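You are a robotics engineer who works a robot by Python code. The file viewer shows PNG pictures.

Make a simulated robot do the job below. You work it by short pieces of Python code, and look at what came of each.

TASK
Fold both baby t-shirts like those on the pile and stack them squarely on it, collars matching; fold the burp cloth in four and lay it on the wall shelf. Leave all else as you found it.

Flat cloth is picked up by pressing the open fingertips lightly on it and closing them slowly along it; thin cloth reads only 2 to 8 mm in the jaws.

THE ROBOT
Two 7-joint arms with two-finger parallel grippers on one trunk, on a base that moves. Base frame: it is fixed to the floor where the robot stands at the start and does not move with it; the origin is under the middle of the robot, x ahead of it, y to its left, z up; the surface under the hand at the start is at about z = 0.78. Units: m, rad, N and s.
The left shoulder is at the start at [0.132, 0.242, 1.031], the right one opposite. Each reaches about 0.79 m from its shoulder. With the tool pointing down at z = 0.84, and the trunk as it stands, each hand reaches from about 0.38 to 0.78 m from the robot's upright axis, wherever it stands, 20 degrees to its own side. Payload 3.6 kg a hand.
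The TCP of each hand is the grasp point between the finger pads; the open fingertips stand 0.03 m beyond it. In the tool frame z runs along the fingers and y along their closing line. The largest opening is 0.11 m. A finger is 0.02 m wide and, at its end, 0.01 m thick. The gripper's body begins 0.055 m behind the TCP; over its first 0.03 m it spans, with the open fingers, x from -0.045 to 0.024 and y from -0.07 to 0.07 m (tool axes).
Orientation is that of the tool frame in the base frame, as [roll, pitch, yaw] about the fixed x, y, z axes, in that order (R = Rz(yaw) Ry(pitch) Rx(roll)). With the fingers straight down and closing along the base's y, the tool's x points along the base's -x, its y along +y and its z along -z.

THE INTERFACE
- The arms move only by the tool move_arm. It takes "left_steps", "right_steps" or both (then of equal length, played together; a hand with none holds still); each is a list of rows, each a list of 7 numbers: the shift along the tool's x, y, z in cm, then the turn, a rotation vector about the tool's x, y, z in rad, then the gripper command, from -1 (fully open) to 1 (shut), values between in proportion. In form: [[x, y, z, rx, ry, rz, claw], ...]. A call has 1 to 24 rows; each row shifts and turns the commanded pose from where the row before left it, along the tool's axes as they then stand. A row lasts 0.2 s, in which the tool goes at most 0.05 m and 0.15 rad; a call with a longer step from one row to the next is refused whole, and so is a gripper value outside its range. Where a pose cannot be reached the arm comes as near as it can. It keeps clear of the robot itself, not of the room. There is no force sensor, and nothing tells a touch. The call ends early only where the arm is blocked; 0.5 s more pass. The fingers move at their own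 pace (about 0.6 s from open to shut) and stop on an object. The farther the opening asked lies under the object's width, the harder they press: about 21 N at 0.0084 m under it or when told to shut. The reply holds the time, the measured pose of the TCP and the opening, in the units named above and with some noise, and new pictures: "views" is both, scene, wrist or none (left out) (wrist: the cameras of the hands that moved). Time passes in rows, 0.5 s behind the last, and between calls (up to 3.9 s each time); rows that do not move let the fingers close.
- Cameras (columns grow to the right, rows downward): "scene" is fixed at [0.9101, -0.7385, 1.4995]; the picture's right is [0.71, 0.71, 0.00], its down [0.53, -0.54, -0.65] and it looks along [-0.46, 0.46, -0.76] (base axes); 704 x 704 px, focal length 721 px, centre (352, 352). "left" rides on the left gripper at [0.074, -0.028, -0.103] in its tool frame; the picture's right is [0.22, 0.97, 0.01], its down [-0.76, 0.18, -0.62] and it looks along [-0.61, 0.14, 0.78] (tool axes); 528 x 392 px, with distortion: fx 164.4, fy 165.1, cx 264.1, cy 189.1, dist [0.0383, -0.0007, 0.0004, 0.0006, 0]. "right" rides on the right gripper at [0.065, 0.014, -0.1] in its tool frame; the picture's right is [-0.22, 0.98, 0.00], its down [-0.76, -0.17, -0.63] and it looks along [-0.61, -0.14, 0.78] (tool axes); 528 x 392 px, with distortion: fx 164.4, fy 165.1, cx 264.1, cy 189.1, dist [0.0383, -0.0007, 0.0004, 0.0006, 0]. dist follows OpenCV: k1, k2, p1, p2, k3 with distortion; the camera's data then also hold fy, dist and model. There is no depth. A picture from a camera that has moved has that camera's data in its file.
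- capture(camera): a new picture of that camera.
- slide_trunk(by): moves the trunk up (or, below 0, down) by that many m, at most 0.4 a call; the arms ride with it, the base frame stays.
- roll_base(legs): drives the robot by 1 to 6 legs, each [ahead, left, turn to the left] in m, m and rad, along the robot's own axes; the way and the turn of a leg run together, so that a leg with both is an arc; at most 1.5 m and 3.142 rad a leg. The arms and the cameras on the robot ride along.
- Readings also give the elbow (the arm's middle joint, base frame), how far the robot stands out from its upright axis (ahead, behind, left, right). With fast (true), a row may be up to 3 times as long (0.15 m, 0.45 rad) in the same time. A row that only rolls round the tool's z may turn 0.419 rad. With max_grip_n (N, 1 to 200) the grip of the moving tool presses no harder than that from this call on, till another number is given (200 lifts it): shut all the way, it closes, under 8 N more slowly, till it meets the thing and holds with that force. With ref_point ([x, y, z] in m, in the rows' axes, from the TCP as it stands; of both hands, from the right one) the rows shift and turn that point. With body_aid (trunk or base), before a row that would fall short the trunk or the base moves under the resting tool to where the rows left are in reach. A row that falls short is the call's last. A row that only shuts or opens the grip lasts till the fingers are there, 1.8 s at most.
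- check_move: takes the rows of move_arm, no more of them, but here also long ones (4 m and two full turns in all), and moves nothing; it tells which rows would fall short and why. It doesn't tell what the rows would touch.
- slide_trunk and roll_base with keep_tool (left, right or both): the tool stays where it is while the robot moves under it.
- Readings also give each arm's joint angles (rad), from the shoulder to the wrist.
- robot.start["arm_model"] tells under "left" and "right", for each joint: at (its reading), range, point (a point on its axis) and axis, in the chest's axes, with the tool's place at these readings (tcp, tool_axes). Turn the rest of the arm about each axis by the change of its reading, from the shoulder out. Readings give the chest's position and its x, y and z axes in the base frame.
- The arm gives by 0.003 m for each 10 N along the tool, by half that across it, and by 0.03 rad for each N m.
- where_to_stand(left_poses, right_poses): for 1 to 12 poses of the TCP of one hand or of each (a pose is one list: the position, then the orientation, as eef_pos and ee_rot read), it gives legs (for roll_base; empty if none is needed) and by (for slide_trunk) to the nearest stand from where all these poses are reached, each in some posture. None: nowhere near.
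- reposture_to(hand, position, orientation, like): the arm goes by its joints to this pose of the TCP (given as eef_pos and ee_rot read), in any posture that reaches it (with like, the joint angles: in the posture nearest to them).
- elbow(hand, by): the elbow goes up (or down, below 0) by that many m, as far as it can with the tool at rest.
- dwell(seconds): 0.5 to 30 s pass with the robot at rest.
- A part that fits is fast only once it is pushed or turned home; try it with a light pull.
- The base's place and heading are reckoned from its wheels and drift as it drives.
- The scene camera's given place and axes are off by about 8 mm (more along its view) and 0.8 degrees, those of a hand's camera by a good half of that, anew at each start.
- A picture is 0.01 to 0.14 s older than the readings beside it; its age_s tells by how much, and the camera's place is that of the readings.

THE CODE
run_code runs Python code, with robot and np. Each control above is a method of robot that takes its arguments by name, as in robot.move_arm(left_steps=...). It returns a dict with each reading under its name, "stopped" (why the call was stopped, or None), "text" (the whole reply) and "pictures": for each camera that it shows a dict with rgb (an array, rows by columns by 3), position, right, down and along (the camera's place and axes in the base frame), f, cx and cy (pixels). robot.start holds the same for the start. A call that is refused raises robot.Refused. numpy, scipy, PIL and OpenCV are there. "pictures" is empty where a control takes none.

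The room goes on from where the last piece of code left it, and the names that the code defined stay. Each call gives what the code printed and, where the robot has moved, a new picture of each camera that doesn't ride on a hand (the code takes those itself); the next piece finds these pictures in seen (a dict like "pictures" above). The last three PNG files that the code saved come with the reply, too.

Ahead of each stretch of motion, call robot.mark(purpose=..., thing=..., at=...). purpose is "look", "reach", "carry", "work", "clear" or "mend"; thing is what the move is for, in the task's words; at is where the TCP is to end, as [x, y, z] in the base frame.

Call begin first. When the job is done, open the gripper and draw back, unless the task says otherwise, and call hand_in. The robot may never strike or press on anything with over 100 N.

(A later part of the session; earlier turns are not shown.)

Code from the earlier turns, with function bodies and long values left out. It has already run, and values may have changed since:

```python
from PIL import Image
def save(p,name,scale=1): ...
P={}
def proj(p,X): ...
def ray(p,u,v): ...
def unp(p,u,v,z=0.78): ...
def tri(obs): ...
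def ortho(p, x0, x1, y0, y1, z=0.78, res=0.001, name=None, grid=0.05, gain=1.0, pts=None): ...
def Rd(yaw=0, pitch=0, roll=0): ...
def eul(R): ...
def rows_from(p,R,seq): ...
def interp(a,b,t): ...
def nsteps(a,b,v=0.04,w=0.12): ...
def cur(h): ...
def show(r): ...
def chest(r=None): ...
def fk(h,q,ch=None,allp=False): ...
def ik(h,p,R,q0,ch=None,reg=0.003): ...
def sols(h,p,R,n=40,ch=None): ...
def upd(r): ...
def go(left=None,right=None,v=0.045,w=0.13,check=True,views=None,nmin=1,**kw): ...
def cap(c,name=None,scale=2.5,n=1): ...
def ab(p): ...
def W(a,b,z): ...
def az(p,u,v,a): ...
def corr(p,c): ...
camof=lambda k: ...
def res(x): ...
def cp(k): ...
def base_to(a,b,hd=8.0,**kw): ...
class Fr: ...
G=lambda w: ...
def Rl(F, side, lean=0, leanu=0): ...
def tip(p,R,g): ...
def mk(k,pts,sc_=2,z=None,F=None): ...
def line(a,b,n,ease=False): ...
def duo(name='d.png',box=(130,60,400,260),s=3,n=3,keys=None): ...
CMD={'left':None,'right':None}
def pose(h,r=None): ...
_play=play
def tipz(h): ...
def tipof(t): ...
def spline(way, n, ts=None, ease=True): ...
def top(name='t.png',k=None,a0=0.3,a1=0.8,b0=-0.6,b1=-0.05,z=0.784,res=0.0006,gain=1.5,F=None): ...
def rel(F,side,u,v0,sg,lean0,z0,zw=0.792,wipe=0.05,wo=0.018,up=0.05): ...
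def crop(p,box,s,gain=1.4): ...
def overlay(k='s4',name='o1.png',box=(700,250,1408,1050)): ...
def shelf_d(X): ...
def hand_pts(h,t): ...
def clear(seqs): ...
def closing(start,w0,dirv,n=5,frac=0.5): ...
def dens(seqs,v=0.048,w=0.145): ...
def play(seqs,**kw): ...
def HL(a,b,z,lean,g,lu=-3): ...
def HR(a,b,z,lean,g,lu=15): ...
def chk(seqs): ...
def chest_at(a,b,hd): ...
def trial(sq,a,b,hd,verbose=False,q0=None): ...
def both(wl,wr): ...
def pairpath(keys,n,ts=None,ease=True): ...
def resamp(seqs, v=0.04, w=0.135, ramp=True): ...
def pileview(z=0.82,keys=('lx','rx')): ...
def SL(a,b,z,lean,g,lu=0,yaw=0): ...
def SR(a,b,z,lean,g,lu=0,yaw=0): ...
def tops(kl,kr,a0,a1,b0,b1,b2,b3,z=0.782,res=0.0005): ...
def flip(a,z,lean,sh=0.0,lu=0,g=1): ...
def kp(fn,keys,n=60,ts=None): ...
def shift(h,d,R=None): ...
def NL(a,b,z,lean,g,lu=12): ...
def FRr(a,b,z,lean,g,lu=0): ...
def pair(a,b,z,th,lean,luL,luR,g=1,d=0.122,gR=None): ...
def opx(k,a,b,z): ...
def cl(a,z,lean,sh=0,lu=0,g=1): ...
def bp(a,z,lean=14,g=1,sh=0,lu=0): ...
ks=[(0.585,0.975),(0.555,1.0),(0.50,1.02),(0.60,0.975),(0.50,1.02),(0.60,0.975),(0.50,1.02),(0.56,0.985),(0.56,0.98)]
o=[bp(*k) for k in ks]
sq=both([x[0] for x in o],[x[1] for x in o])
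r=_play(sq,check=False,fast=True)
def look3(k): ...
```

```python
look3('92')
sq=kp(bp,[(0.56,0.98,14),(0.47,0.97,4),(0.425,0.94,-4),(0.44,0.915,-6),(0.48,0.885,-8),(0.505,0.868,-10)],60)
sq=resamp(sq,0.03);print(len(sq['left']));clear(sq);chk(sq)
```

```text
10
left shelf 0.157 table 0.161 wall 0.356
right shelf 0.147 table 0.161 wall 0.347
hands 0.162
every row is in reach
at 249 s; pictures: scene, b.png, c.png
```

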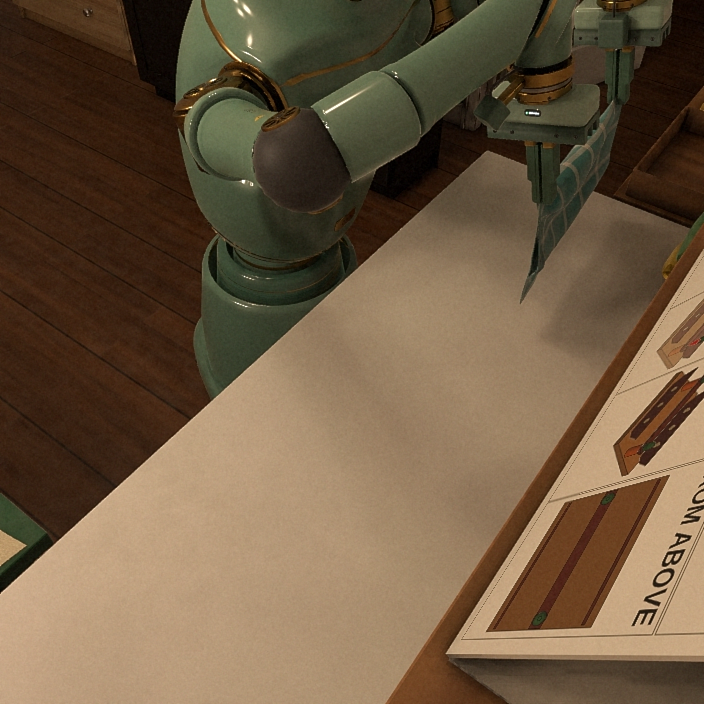

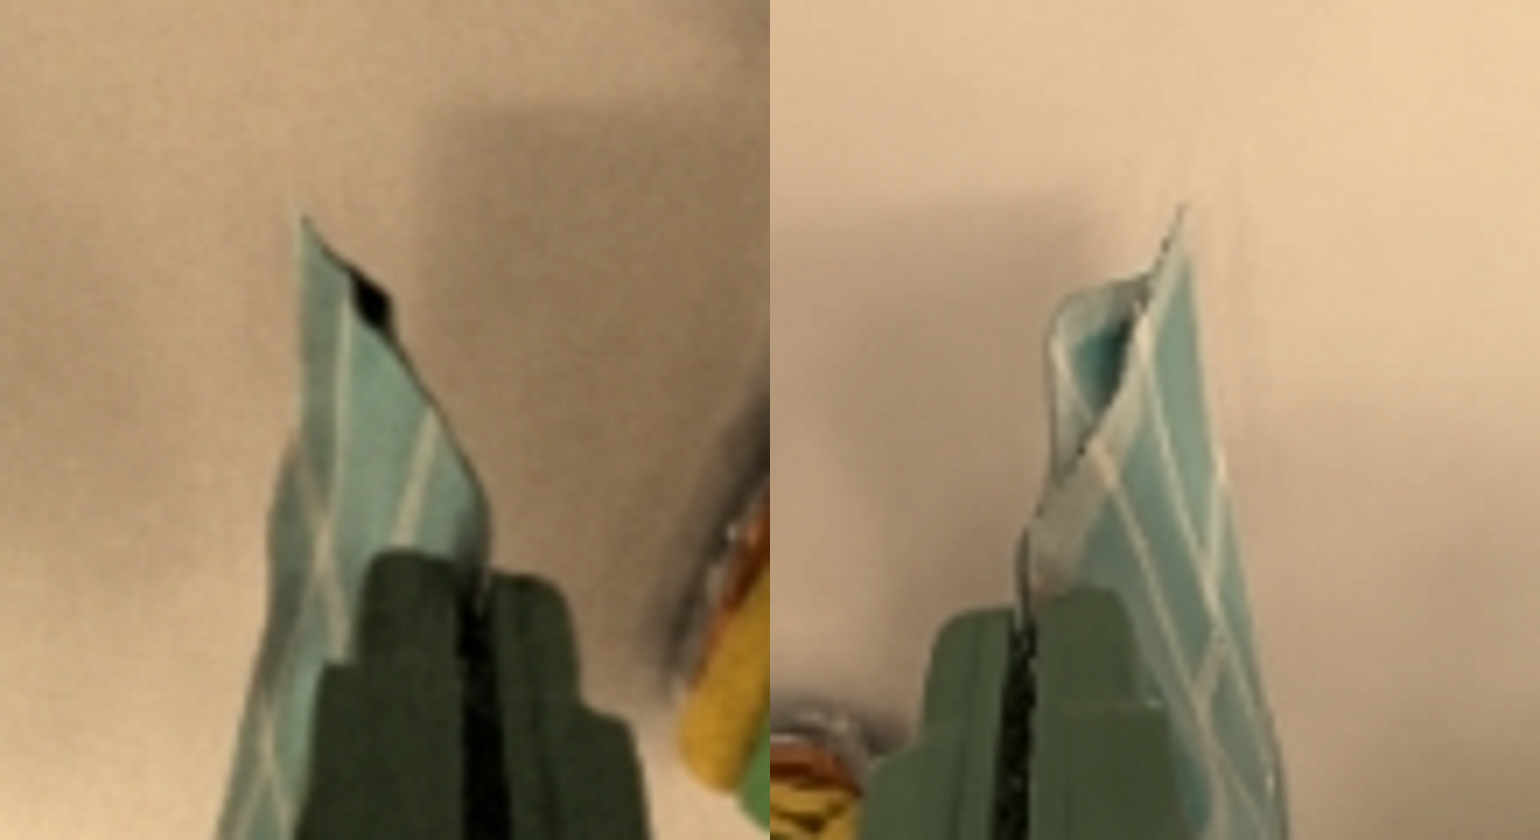

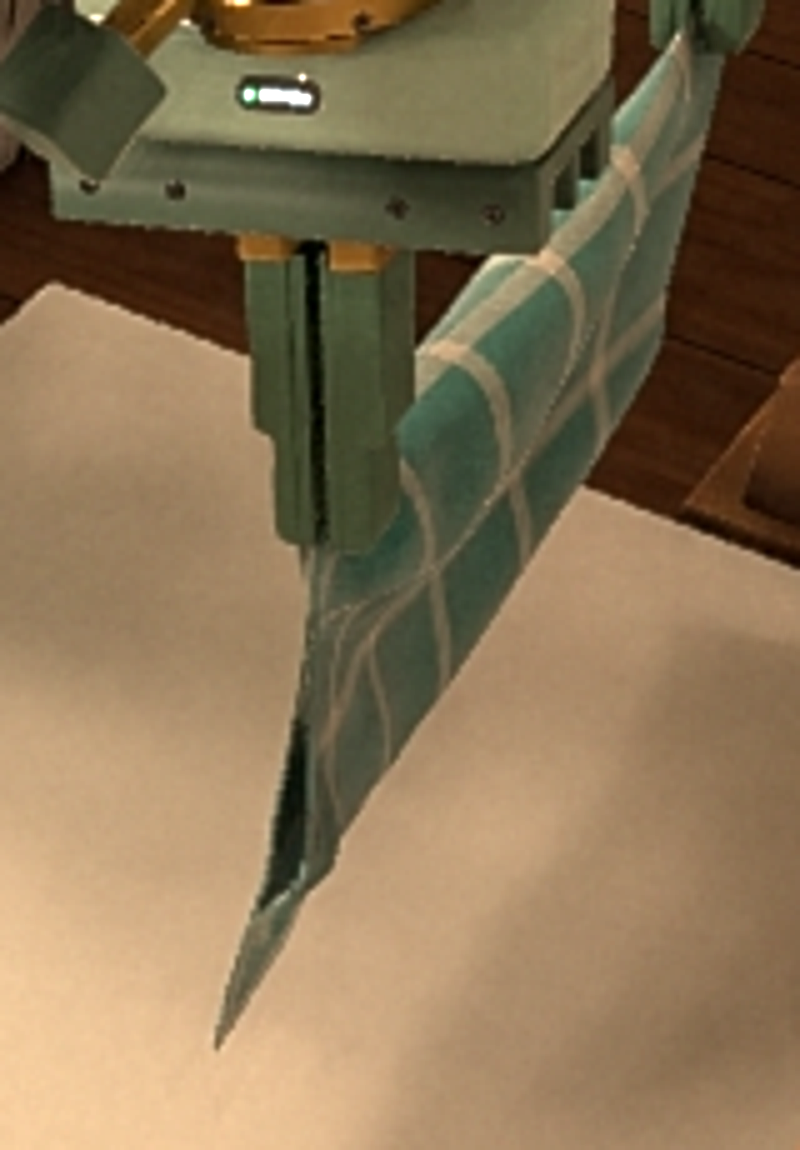

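```python
robot.mark(purpose='mend',thing='burp cloth',at=[float(x) for x in sq['right'][-1][0]])
r=play(sq);show(r)
def look3(k,box=(200,60,340,200),s=5.5):
    P['s'+k]=cap('scene',n=4);P['l'+k]=cap('left',n=4);P['r'+k]=cap('right',n=4)
    bl_=(528-box[2]-10,box[1],528-box[0]-10,box[3])
    Image.fromarray(np.hstack([crop(P['l'+k],bl_,s,1.5),crop(P['r'+k],box,s,1.4)])).save('b.png')
    m=(tipz('left')+tipz('right'))/2
    u=proj(cp('s'+k),m-[0,0,0.04])
    Image.fromarray(crop(P['s'+k],(int(u[0]-140),int(u[1]-110),int(u[0]+90),int(u[1]+120)),5,1.6)).save('c.png')
look3('93',(220,50,400,210),4.5)
```

```text
left [0.4901 0.1634 0.8967] [-2.967  0.     1.757] w 0.0027 elb [0.368 0.413 1.061] q [ 2.18  0.67 -1.6   1.91  2.66 -2.06  0.43]
right [ 0.5361 -0.1004  0.8953] [ 2.966  0.    -1.372] w 0.0019 elb [ 0.493 -0.373  1.065] q [ 2.18  0.56 -1.61  1.83  2.66 -2.06  0.34]
t 252.4 stopped None base [0.0286, -0.0541, 0.138] trunk [-0.118, 0.645] chest [0.1544, -0.0336, 1.0035]
at 252 s; pictures: scene, b.png, c.png
```

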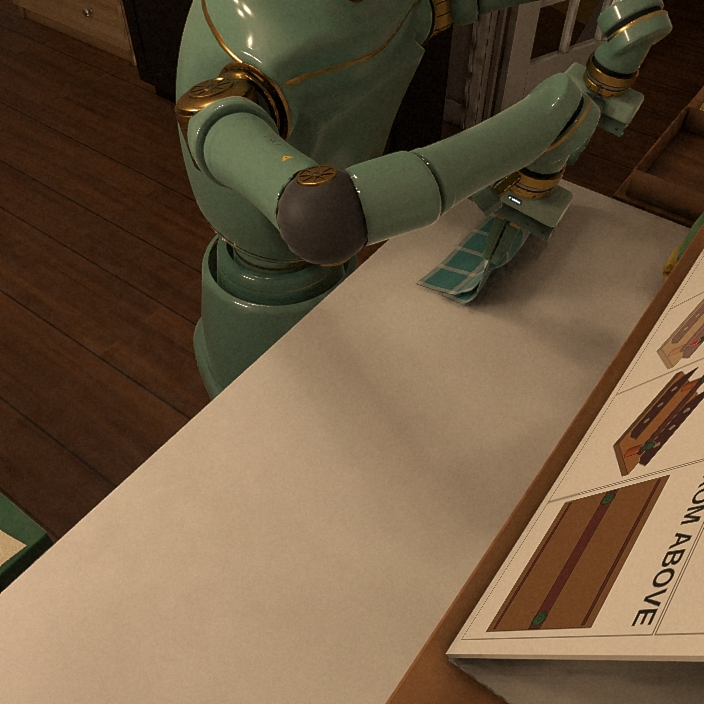

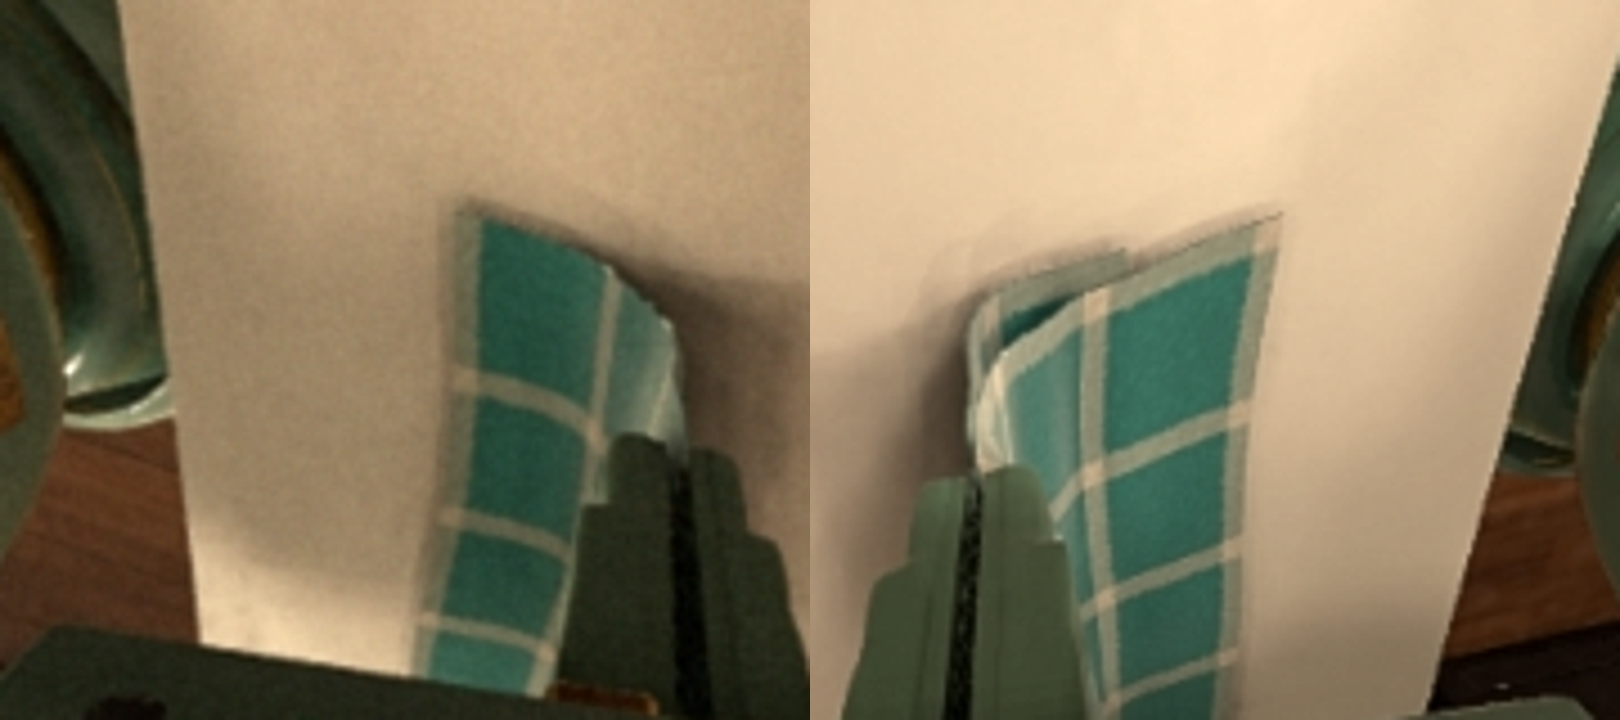

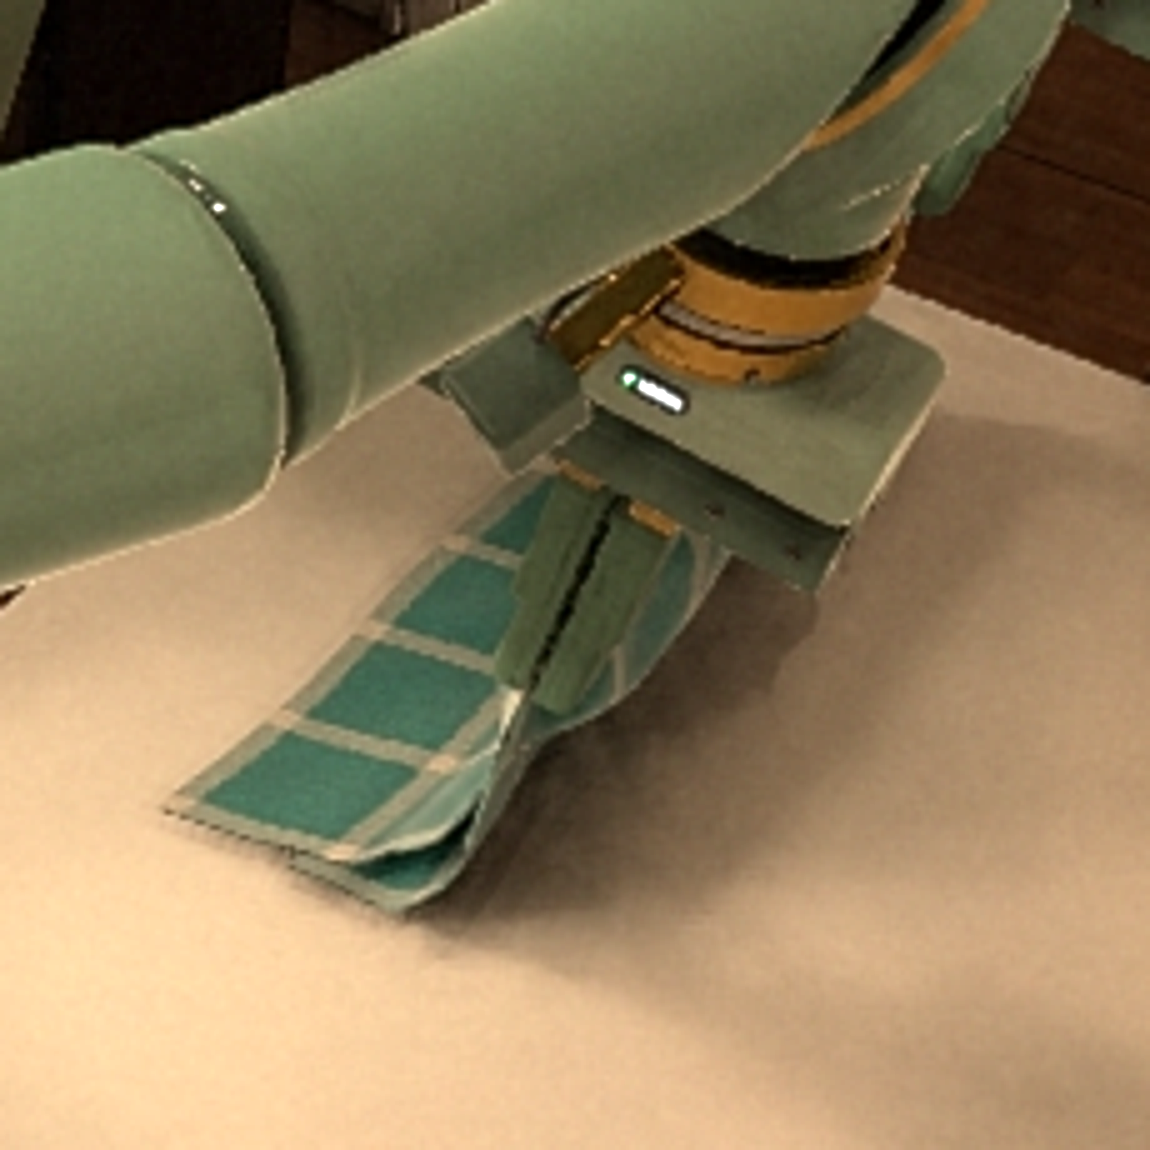

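```python
p=cp('r93')
def rpx(x,y): return ((x-810)/4.5+220-0.5+0.11,y/4.5+50-0.5+0.11)
for n,(x,y) in dict(upc=(1283,212),up1=(1097,288),loc=(1125,248),lo1=(993,296)).items():
    print(n,ab(unp(p,*rpx(x,y),z=0.781)).round(4))
p=cp('l93')
def lpx(x,y): return (x/4.5+118-0.39,y/4.5+50-0.39)
for n,(x,y) in dict(upc=(456,210),up1=(612,268)).items():
    print(n,ab(unp(p,*lpx(x,y),z=0.781)).round(4))
tops('l94','r94',0.36,0.58,-0.02,0.16,-0.24,-0.06,z=0.781,res=0.00025)
P['s94']=cap('scene',n=8)
Image.fromarray(crop(P['s94'],(410,255,510,315),12,1.6)).save('c.png')
```

```text
upc [ 0.4136 -0.1972  0.781 ]
up1 [ 0.4658 -0.1893  0.781 ]
loc [ 0.4573 -0.1975  0.781 ]
lo1 [ 0.4945 -0.1933  0.781 ]
upc [0.424  0.1089 0.781 ]
up1 [0.4682 0.1087 0.781 ]
[0.5029 0.0934 0.8672] [ 0.5117 -0.1743  0.8658]
at 252 s; pictures: t2.png, c.png
```

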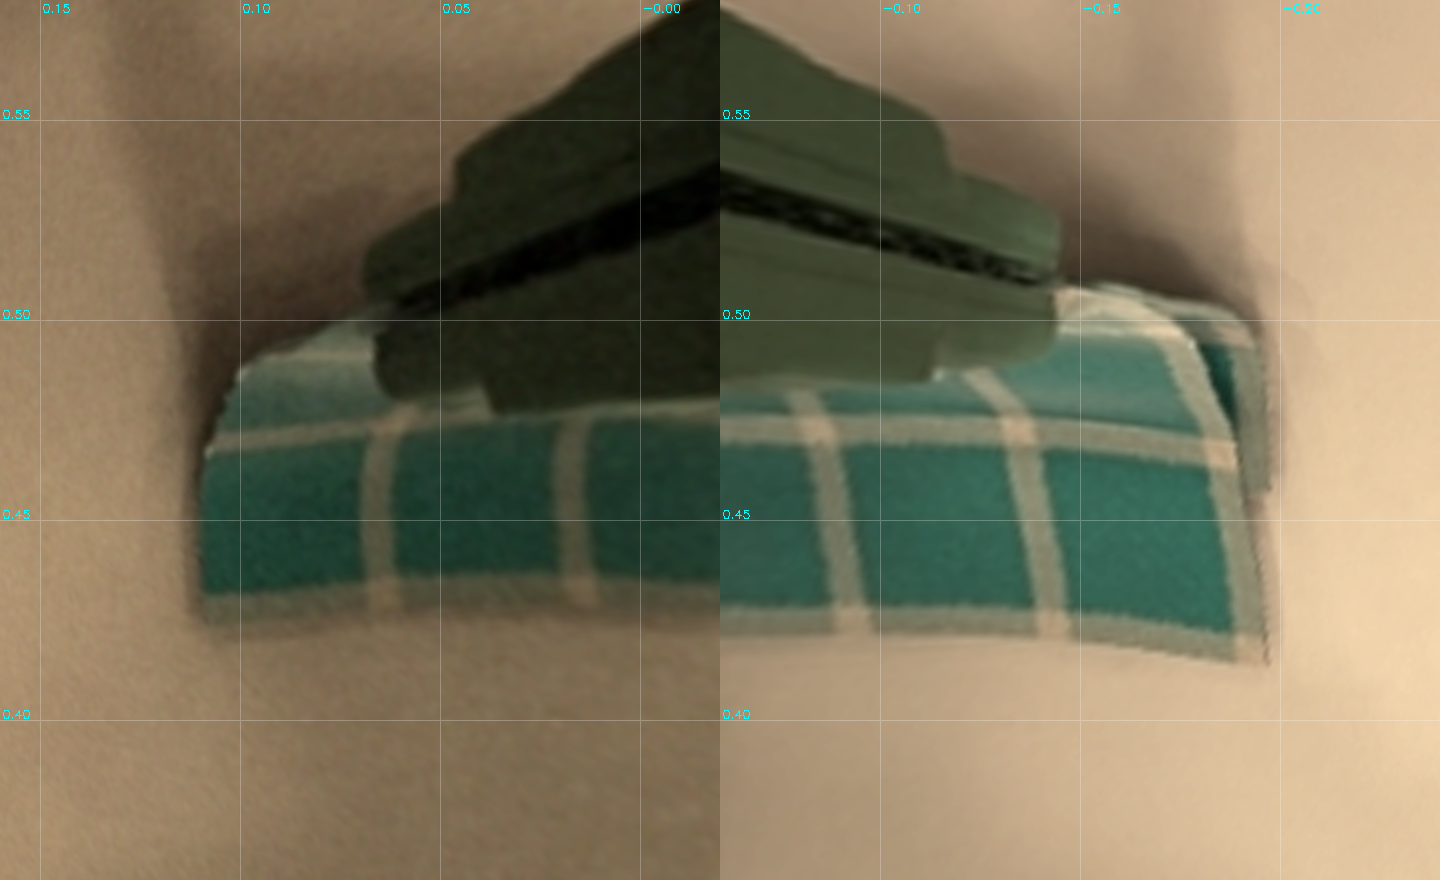

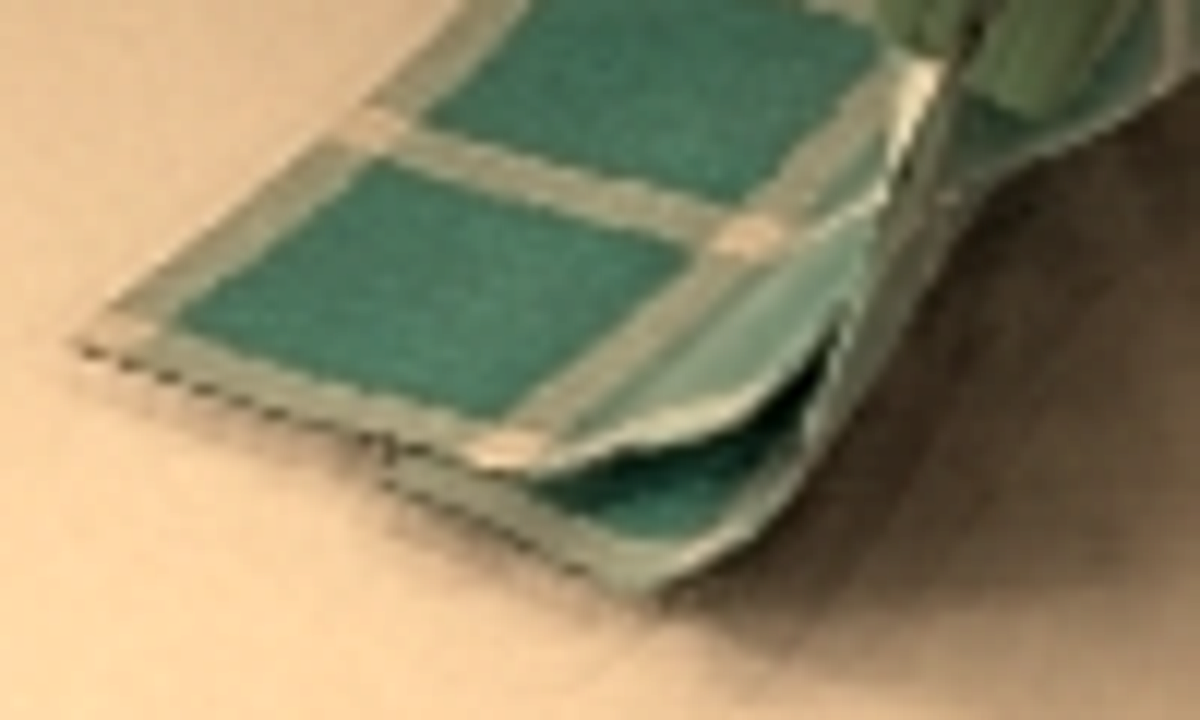

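```python
sq=kp(bp,[(0.505,0.868,-10),(0.545,0.835,-12),(0.575,0.806,-13),(0.595,0.789,-14)],40)
sq=resamp(sq,0.025);print(len(sq['left']));clear(sq)
robot.mark(purpose='mend',thing='burp cloth',at=[float(x) for x in sq['right'][-1][0]])
r=play(sq);show(r)
tops('l95','r95',0.40,0.64,-0.04,0.16,-0.24,-0.04,z=0.783,res=0.00027)
P['s95']=cap('scene',n=8)
Image.fromarray(crop(P['s95'],(430,170,640,340),6,1.6)).save('c.png')
duo('d.png',(130,40,400,240),3,keys=['l95','r95'])
```

```text
6
left shelf 0.081 table 0.076 wall 0.254
right shelf 0.073 table 0.076 wall 0.244
hands 0.162
left [0.5784 0.1755 0.8179] [-2.901  0.005  1.764] w 0.003 elb [0.404 0.375 1.004] q [ 1.96  0.52 -1.59  1.48  2.51 -2.08  0.16]
right [ 0.626  -0.0889  0.8186] [ 2.896e+00  2.000e-03 -1.384e+00] w 0.0019 elb [ 0.514 -0.323  1.007] q [ 1.97  0.4  -1.61  1.36  2.52 -2.11  0.07]
t 254.1 stopped None base [0.0286, -0.0541, 0.138] trunk [-0.118, 0.645] chest [0.154, -0.0336, 1.0037]
[0.5901 0.0928 0.7888] [ 0.6002 -0.1754  0.7895]
at 254 s; pictures: scene, t2.png, c.png, d.png
```

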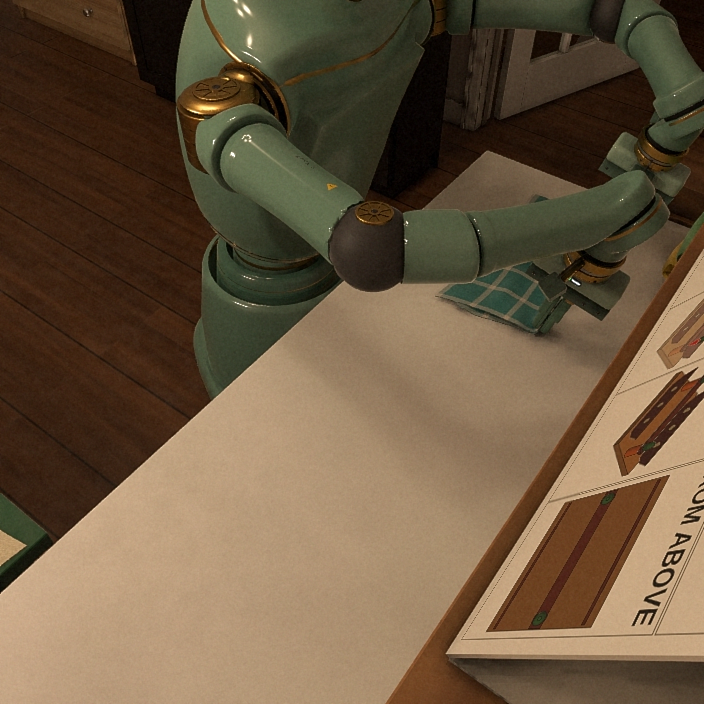

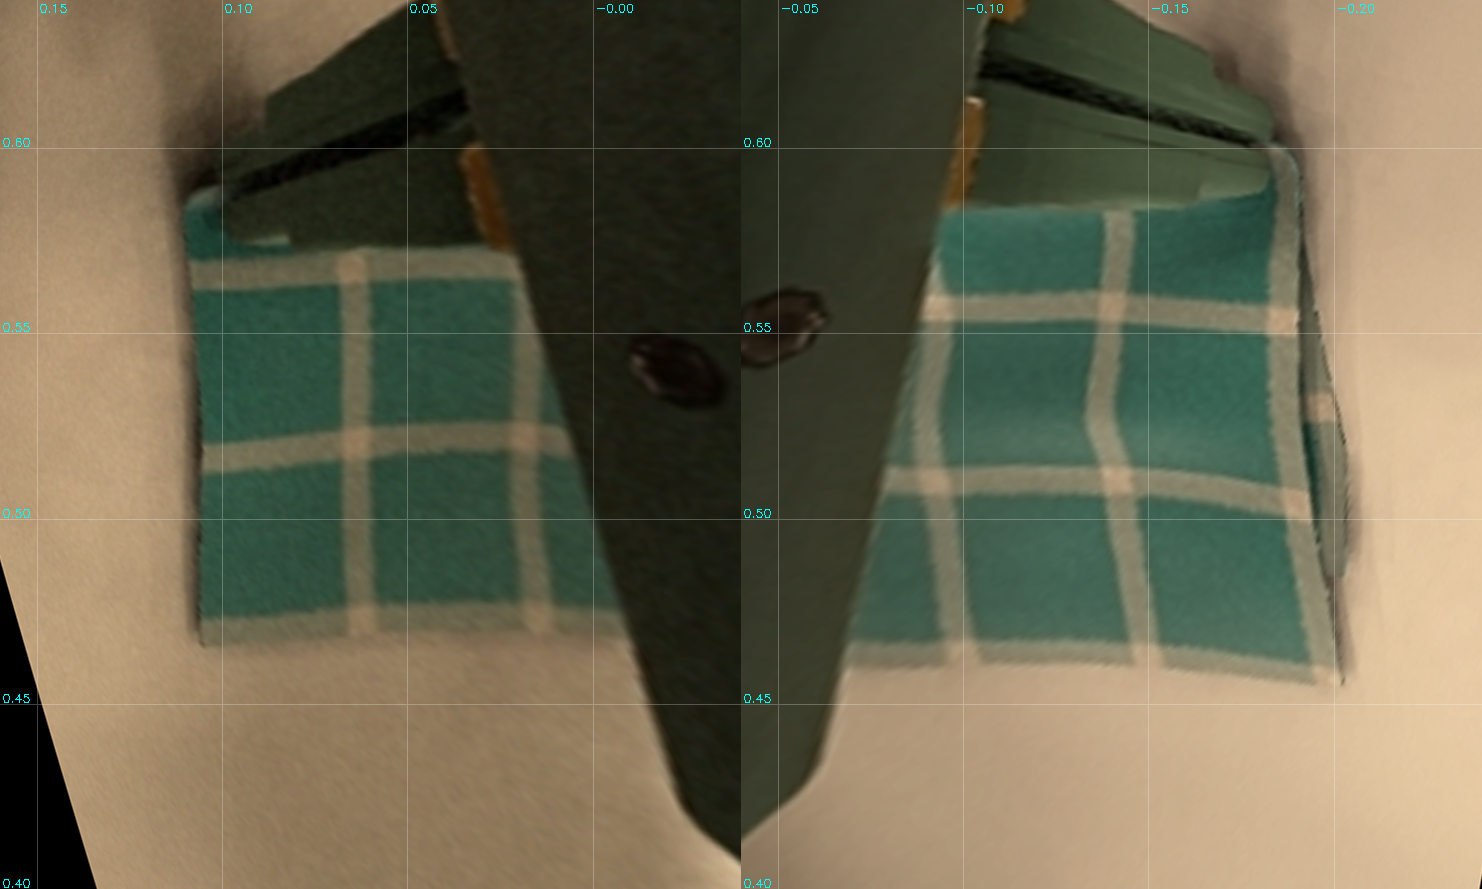

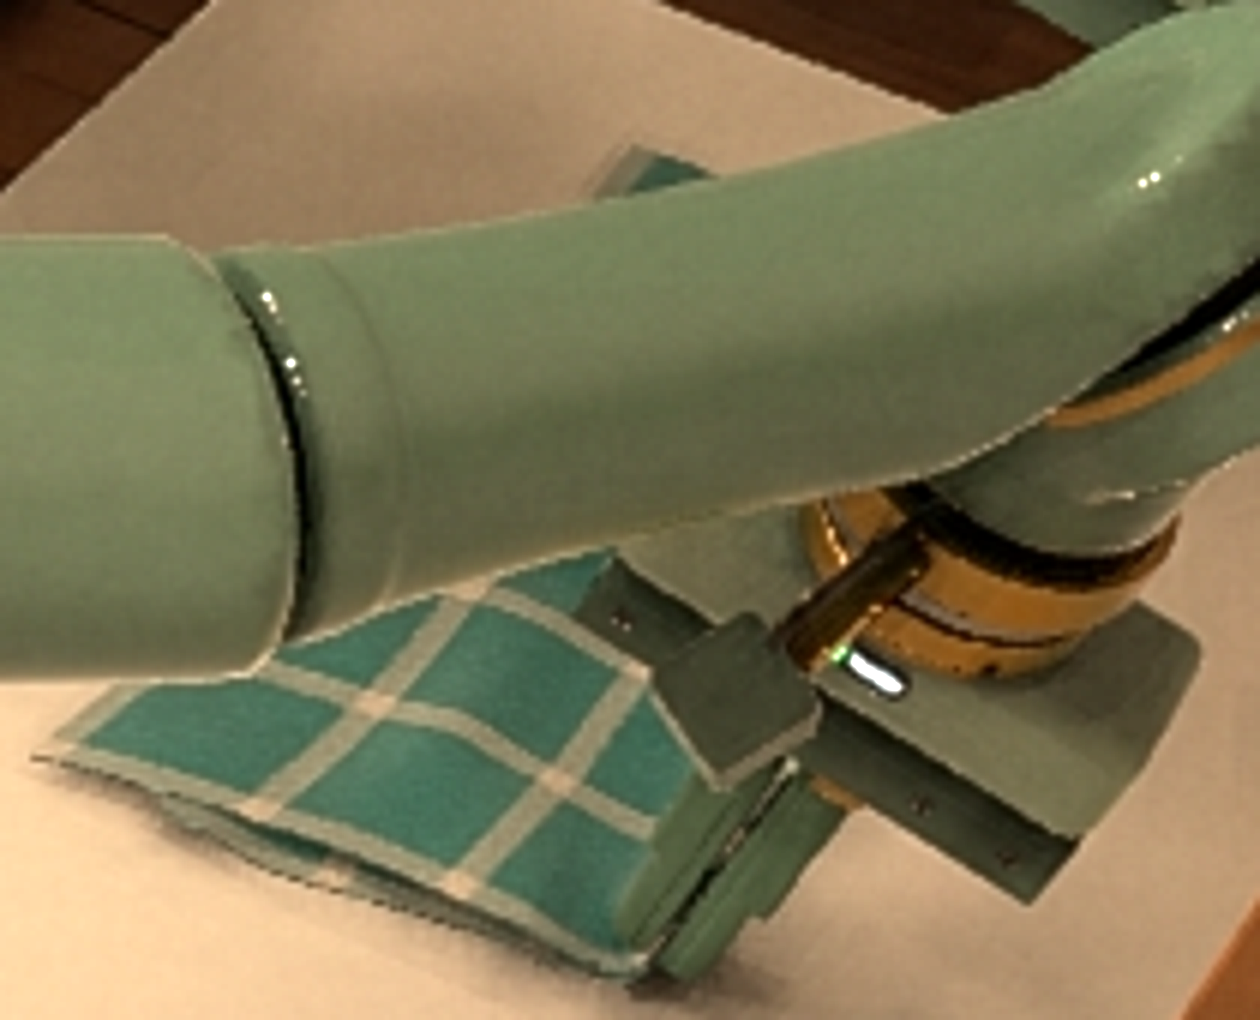

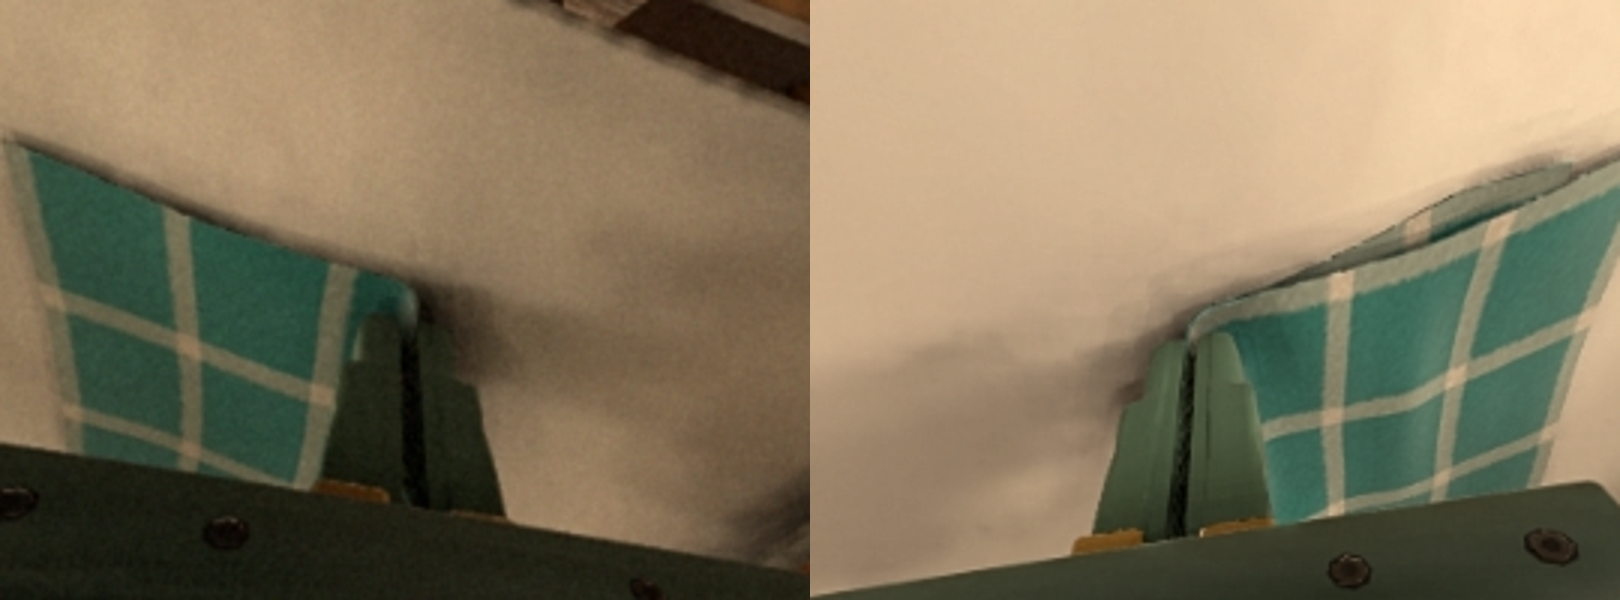

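```python
L0,R0=bp(0.596,0.789,-14,G(0.010));L1,R1=bp(0.599,0.790,-14,G(0.020));L2,R2=bp(0.602,0.803,-12,G(0.024));L3,R3=bp(0.595,0.83,-9,G(0.03))
Lh=NL(0.478,0.075,0.818,0,G(0.034),0);Rh=HR(0.470,-0.168,0.818,0,G(0.034),0)
def mid(a,b,t,z):
    p,R,g=interp(a,b,t);q=tipof((p,R,g));q[2]=z;return tip(q,R,g)
wl=spline([L2,L3,mid(L3,Lh,0.55,0.845),Lh],60,ease=False);wr=spline([R2,R3,mid(R3,Rh,0.55,0.845),Rh],60,ease=False)
# time the travel part from the release pose
def resamp_from(st,seqs,v,w):
    global cur
    old=cur;cur=lambda h:st[h]
    try: return resamp(seqs,v,w)
    finally: cur=old
tr=resamp_from(both(L2,R2),both(wl,wr),0.03,0.14)
sq=both([L0,L1,L1,L2]+tr['left'],[R0,R1,R1,R2]+tr['right'])
print(len(sq['left']));clear(sq);chk(sq);print(trial(sq,0.021,-0.058,7.9))
```

```text
Traceback (most recent call last):
  File "code95", line 1, in bp
    def bp(a,z,lean=14,g=1,sh=0,lu=0): return SL(a-0.005,0.093+sh,z,lean,g,-lu,3),SR(a+0.005,-0.175+sh,z,lean,g,lu,3)
                                              ~~^^^^^^^^^^^^^^^^^^^^^^^^^^^^^^^^^
  File "code51", line 5, in SL
    def SL(a,b,z,lean,g,lu=0,yaw=0): return tip(W(a,b,z),Rot.from_euler('z',yaw,degrees=True).as_matrix()@Rl(FT,-1,lean,lu),g)
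                                                                                                          ~~^^^^^^^^^^^^^^^
  File "code15", line 15, in Rl
    return Rot.from_rotvec(F.v*np.radians(leanu)*np.sign(np.cross(F.v,[0,0,-1])@F.u)).as_matrix()@Rot.from_rotvec(F.u*np.radians(lean)*np.sign(np.cross(F.u,[0,0,-1])@F.v)).as_matrix()@Rd(F.yaw+90*side)
                                                                                                                                                                                        ~~^^^^^^^^^^^^^^^
  File "code3", line 5, in Rd
    return (Rot.from_euler('z',yaw,degrees=True)*Rot.from_euler('y',-pitch,degrees=True)*Rot.from_euler('x',roll,degrees=True)).as_matrix()@R0
           ~~~~~~~~~~~~~~~~~~~~~~~~~~~~~~~~~~~~~~~~~~~~~~~~~~~~~~~~~~~~~~~~~~~~~~~~~~~~~~~~~~~~~~~~~~~~~~~~~~~~~~~~~~~~~~~~~~~~~~~~~~~~~~~~^~~
ValueError: setting an array element with a sequence. The requested array has an inhomogeneous shape after 1 dimensions. The detected shape was (3,) + inhomogeneous part.
at 254 s; pictures: none, as the robot has not moved
```

```python
R0=np.diag([-1.,1.,-1.])
import types
used=set()
for k,v in list(globals().items()):
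    if isinstance(v,types.FunctionType) and v.__code__.co_filename.startswith('code'): used|=set(v.__code__.co_names)
print([n for n in ['L0','L1','L2','L3','R1','R2','R3','Lh','Rh','mid','tr','wl','wr','o','ks','p','u','r','sq'] if n in used])
l_,r_=bp(0.595,0.789,-14);print(np.abs(l_[1]-cur('left')[1]).max(),np.abs(r_[1]-cur('right')[1]).max())
```

```text
['u']
0.004999979166692709 0.00509745627542868
at 254 s; pictures: none, as the robot has not moved
```

```python
q0_=bp(0.596,0.789,-14,G(0.010));q1_=bp(0.599,0.790,-14,G(0.020));q2_=bp(0.602,0.803,-12,G(0.024));q3_=bp(0.595,0.83,-9,G(0.03))
hov=(NL(0.478,0.075,0.818,0,G(0.034),0),HR(0.470,-0.168,0.818,0,G(0.034),0))
def midp(a,b,t,z):
    p,R,g=interp(a,b,t);q=tipof((p,R,g));q[2]=z;return tip(q,R,g)
ww=[spline([q2_[i],q3_[i],midp(q3_[i],hov[i],0.55,0.845),hov[i]],60,ease=False) for i in (0,1)]
def resamp_from(st,seqs,v,w):
    global cur
    old=cur;cur=lambda h:st[h]
    try: return resamp(seqs,v,w)
    finally: cur=old
trv=resamp_from(both(*q2_),both(*ww),0.03,0.14)
sq=both([q0_[0],q1_[0],q1_[0],q2_[0]]+trv['left'],[q0_[1],q1_[1],q1_[1],q2_[1]]+trv['right'])
print(len(sq['left']));clear(sq);chk(sq);print(trial(sq,0.021,-0.058,7.9))
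for h in sq: print(h,[ab(X).round(2) for X,_ in hand_pts(h,sq[h][-1])[-1:]])
```

```text
18
left shelf 0.072 table 0.076 wall 0.25
right shelf 0.063 table 0.076 wall 0.24
hands 0.088
every row is in reach
[('l', np.float64(0.0), array([0.91, 0.95, 0.35, 1.1 ])), ('r', np.float64(0.0), array([0.79, 0.84, 0.35, 1.09]))]
left [array([0.4 , 0.05, 0.95])]
right [array([ 0.4 , -0.15,  0.95])]
at 254 s; pictures: scene
```

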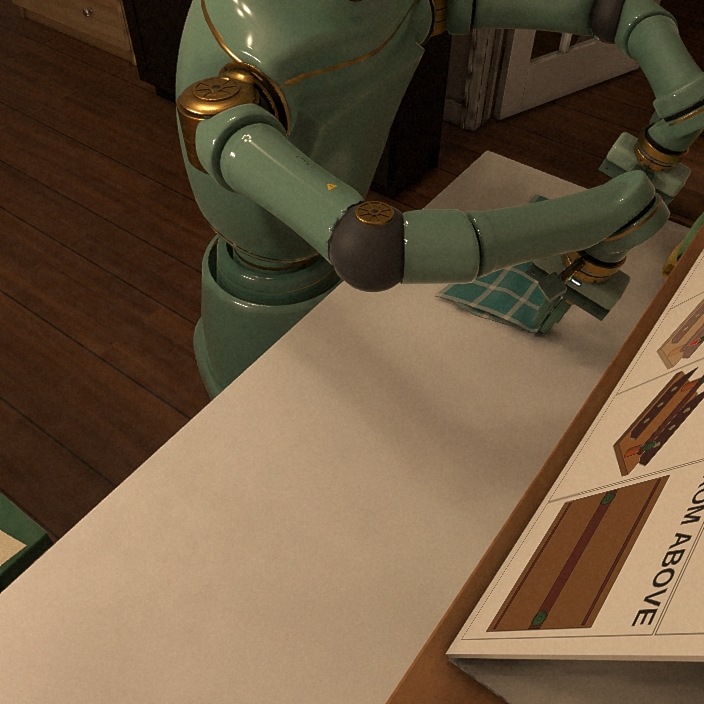

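```python
robot.mark(purpose='mend',thing='burp cloth',at=[float(x) for x in sq['right'][-1][0]])
r=play(sq);show(r)
tops('l96','r96',0.42,0.66,-0.06,0.14,-0.24,-0.04,z=0.782,res=0.00027)
P['s96']=cap('scene',n=4)
Image.fromarray(crop(P['s96'],(430,170,640,360),5,1.6)).save('c.png')
duo('d.png',(110,40,420,240),3,keys=['l96','r96'])
```

```text
left [0.4632 0.1403 0.8482] [ 3.14   0.004 -2.993] w 0.0332 elb [0.36  0.403 1.105] q [ 2.38  0.63 -1.92  2.17  2.29 -1.57  1.92]
right [ 0.4888 -0.1016  0.8471] [-3.142e+00 -2.000e-03 -3.003e+00] w 0.0332 elb [ 0.474 -0.38   1.115] q [ 2.41  0.57 -1.94  2.17  2.3  -1.51  1.92]
t 258.2 stopped None base [0.0286, -0.0541, 0.138] trunk [-0.118, 0.645] chest [0.1542, -0.0337, 1.004]
[0.4783 0.0745 0.8182] [ 0.4698 -0.1686  0.8171]
at 258 s; pictures: scene, t2.png, c.png, d.png
```

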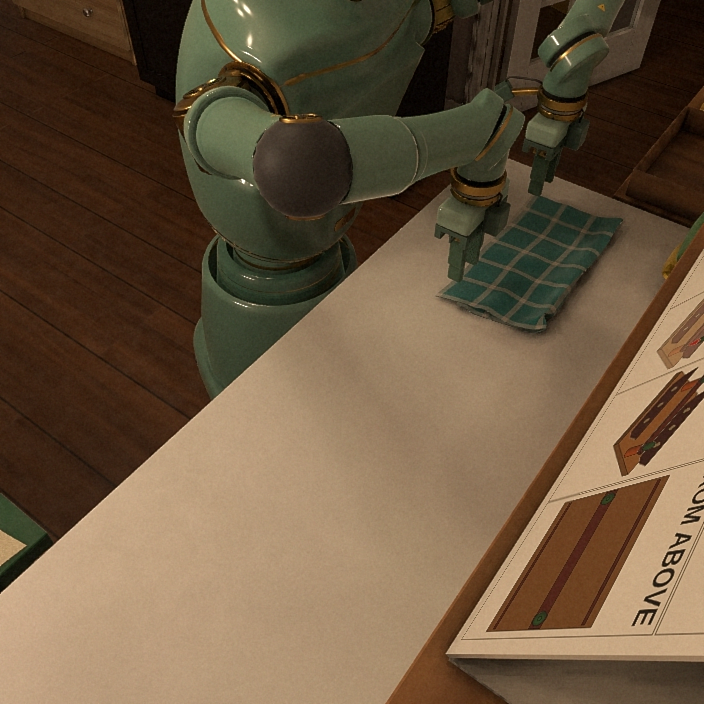

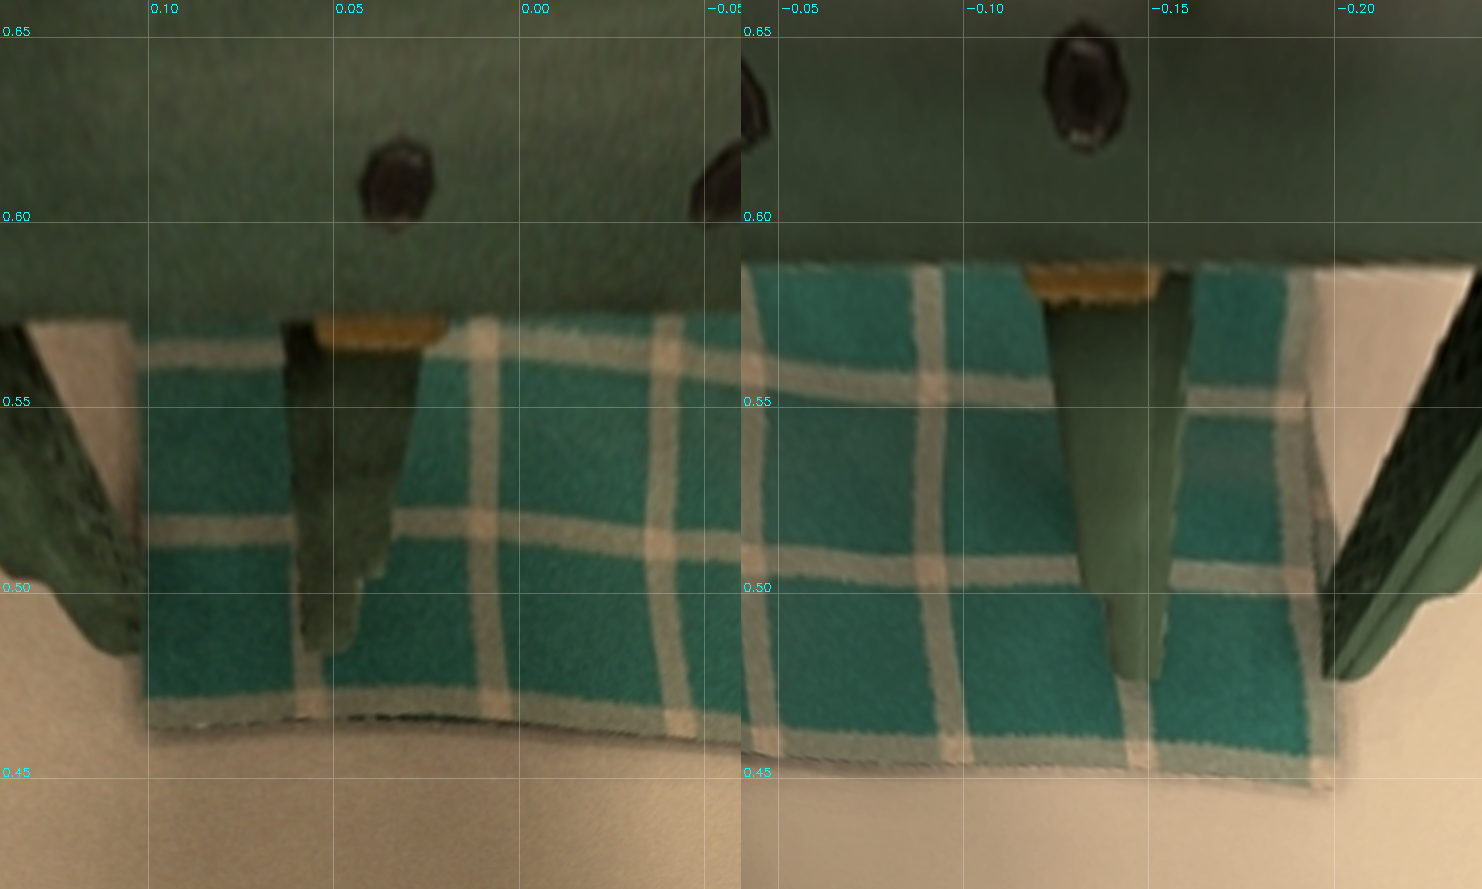

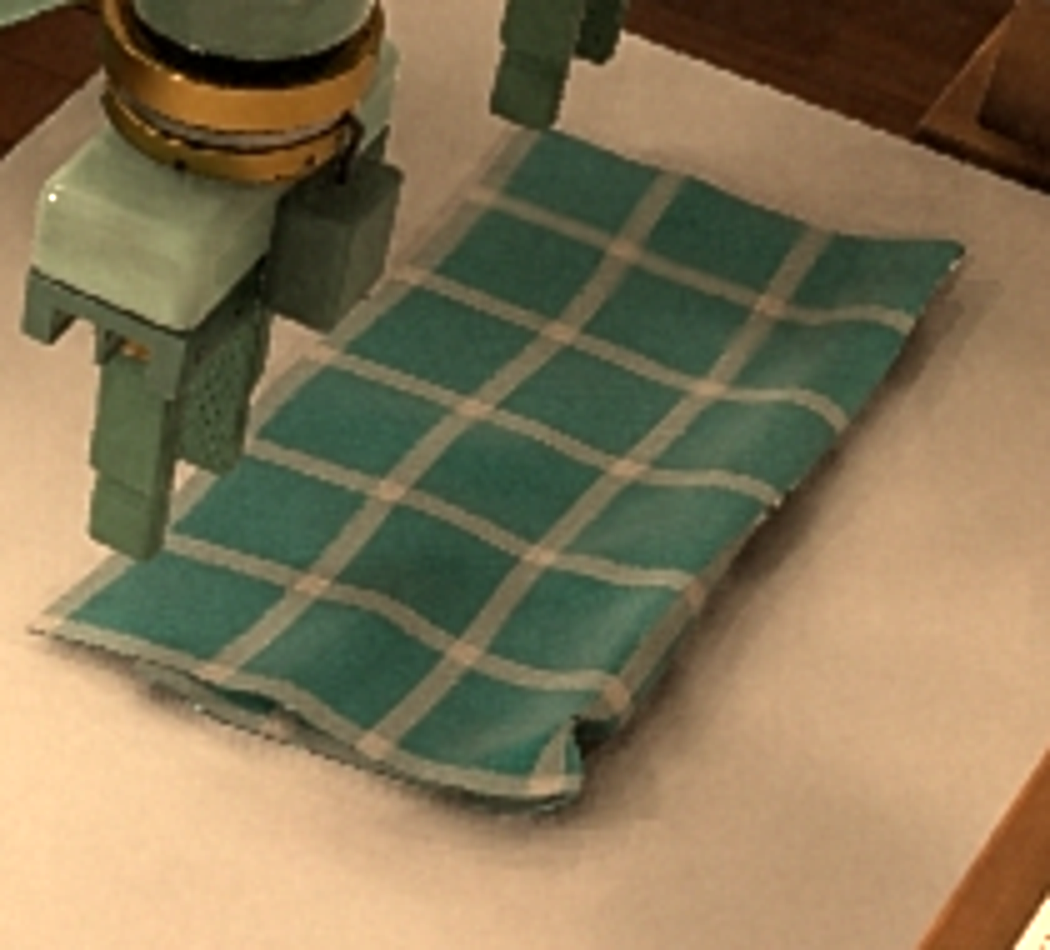

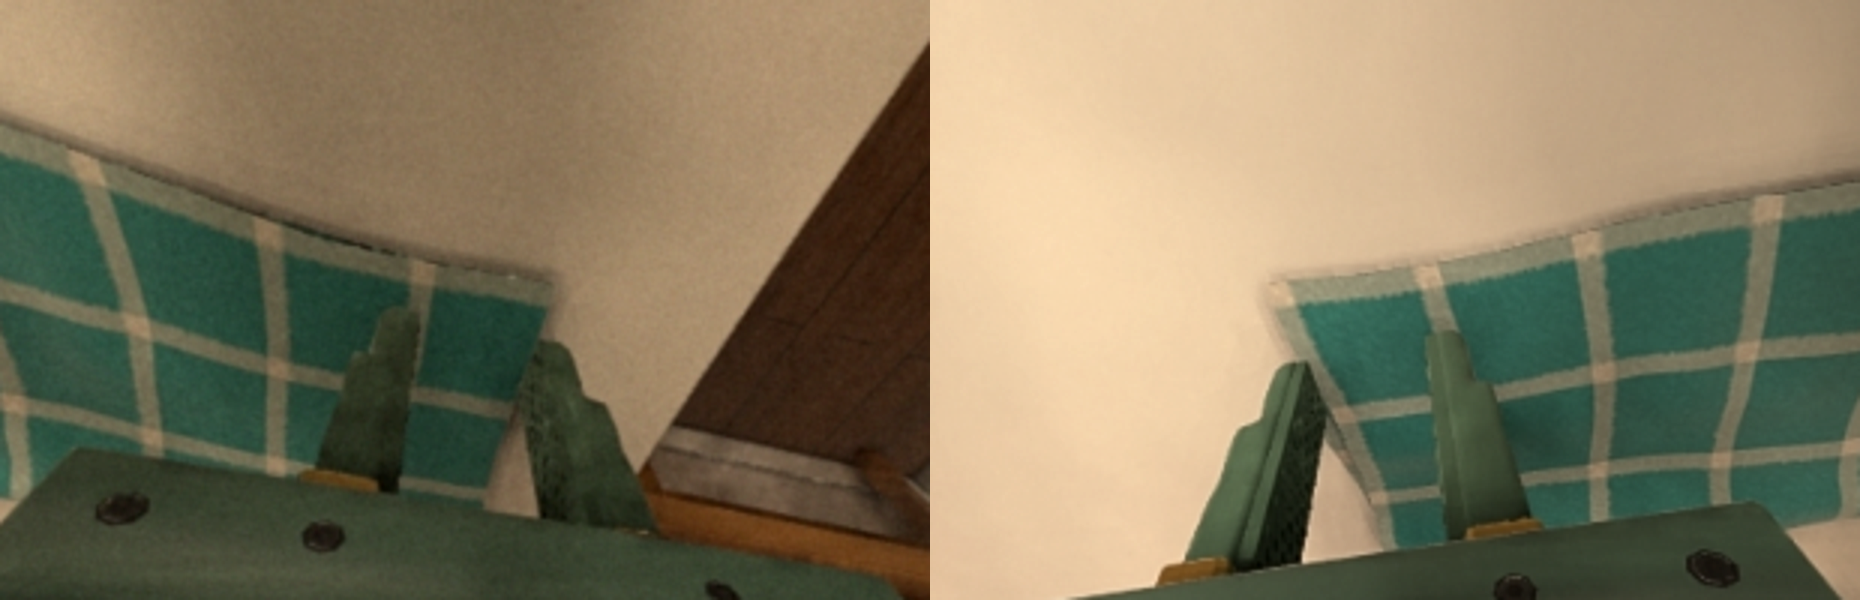

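```python
P['l96']=cap('left',n=8);P['r96']=cap('right',n=8)
ia=top(None,'l96',0.43,0.60,-0.22,0.12,z=0.782,res=0.00025,gain=1.5);ib=top(None,'r96',0.43,0.60,-0.22,0.12,z=0.782,res=0.00025,gain=1.2)
Image.fromarray(np.vstack([ia,ib])).save('t2.png')
```

```text
at 258 s; pictures: t2.png
```

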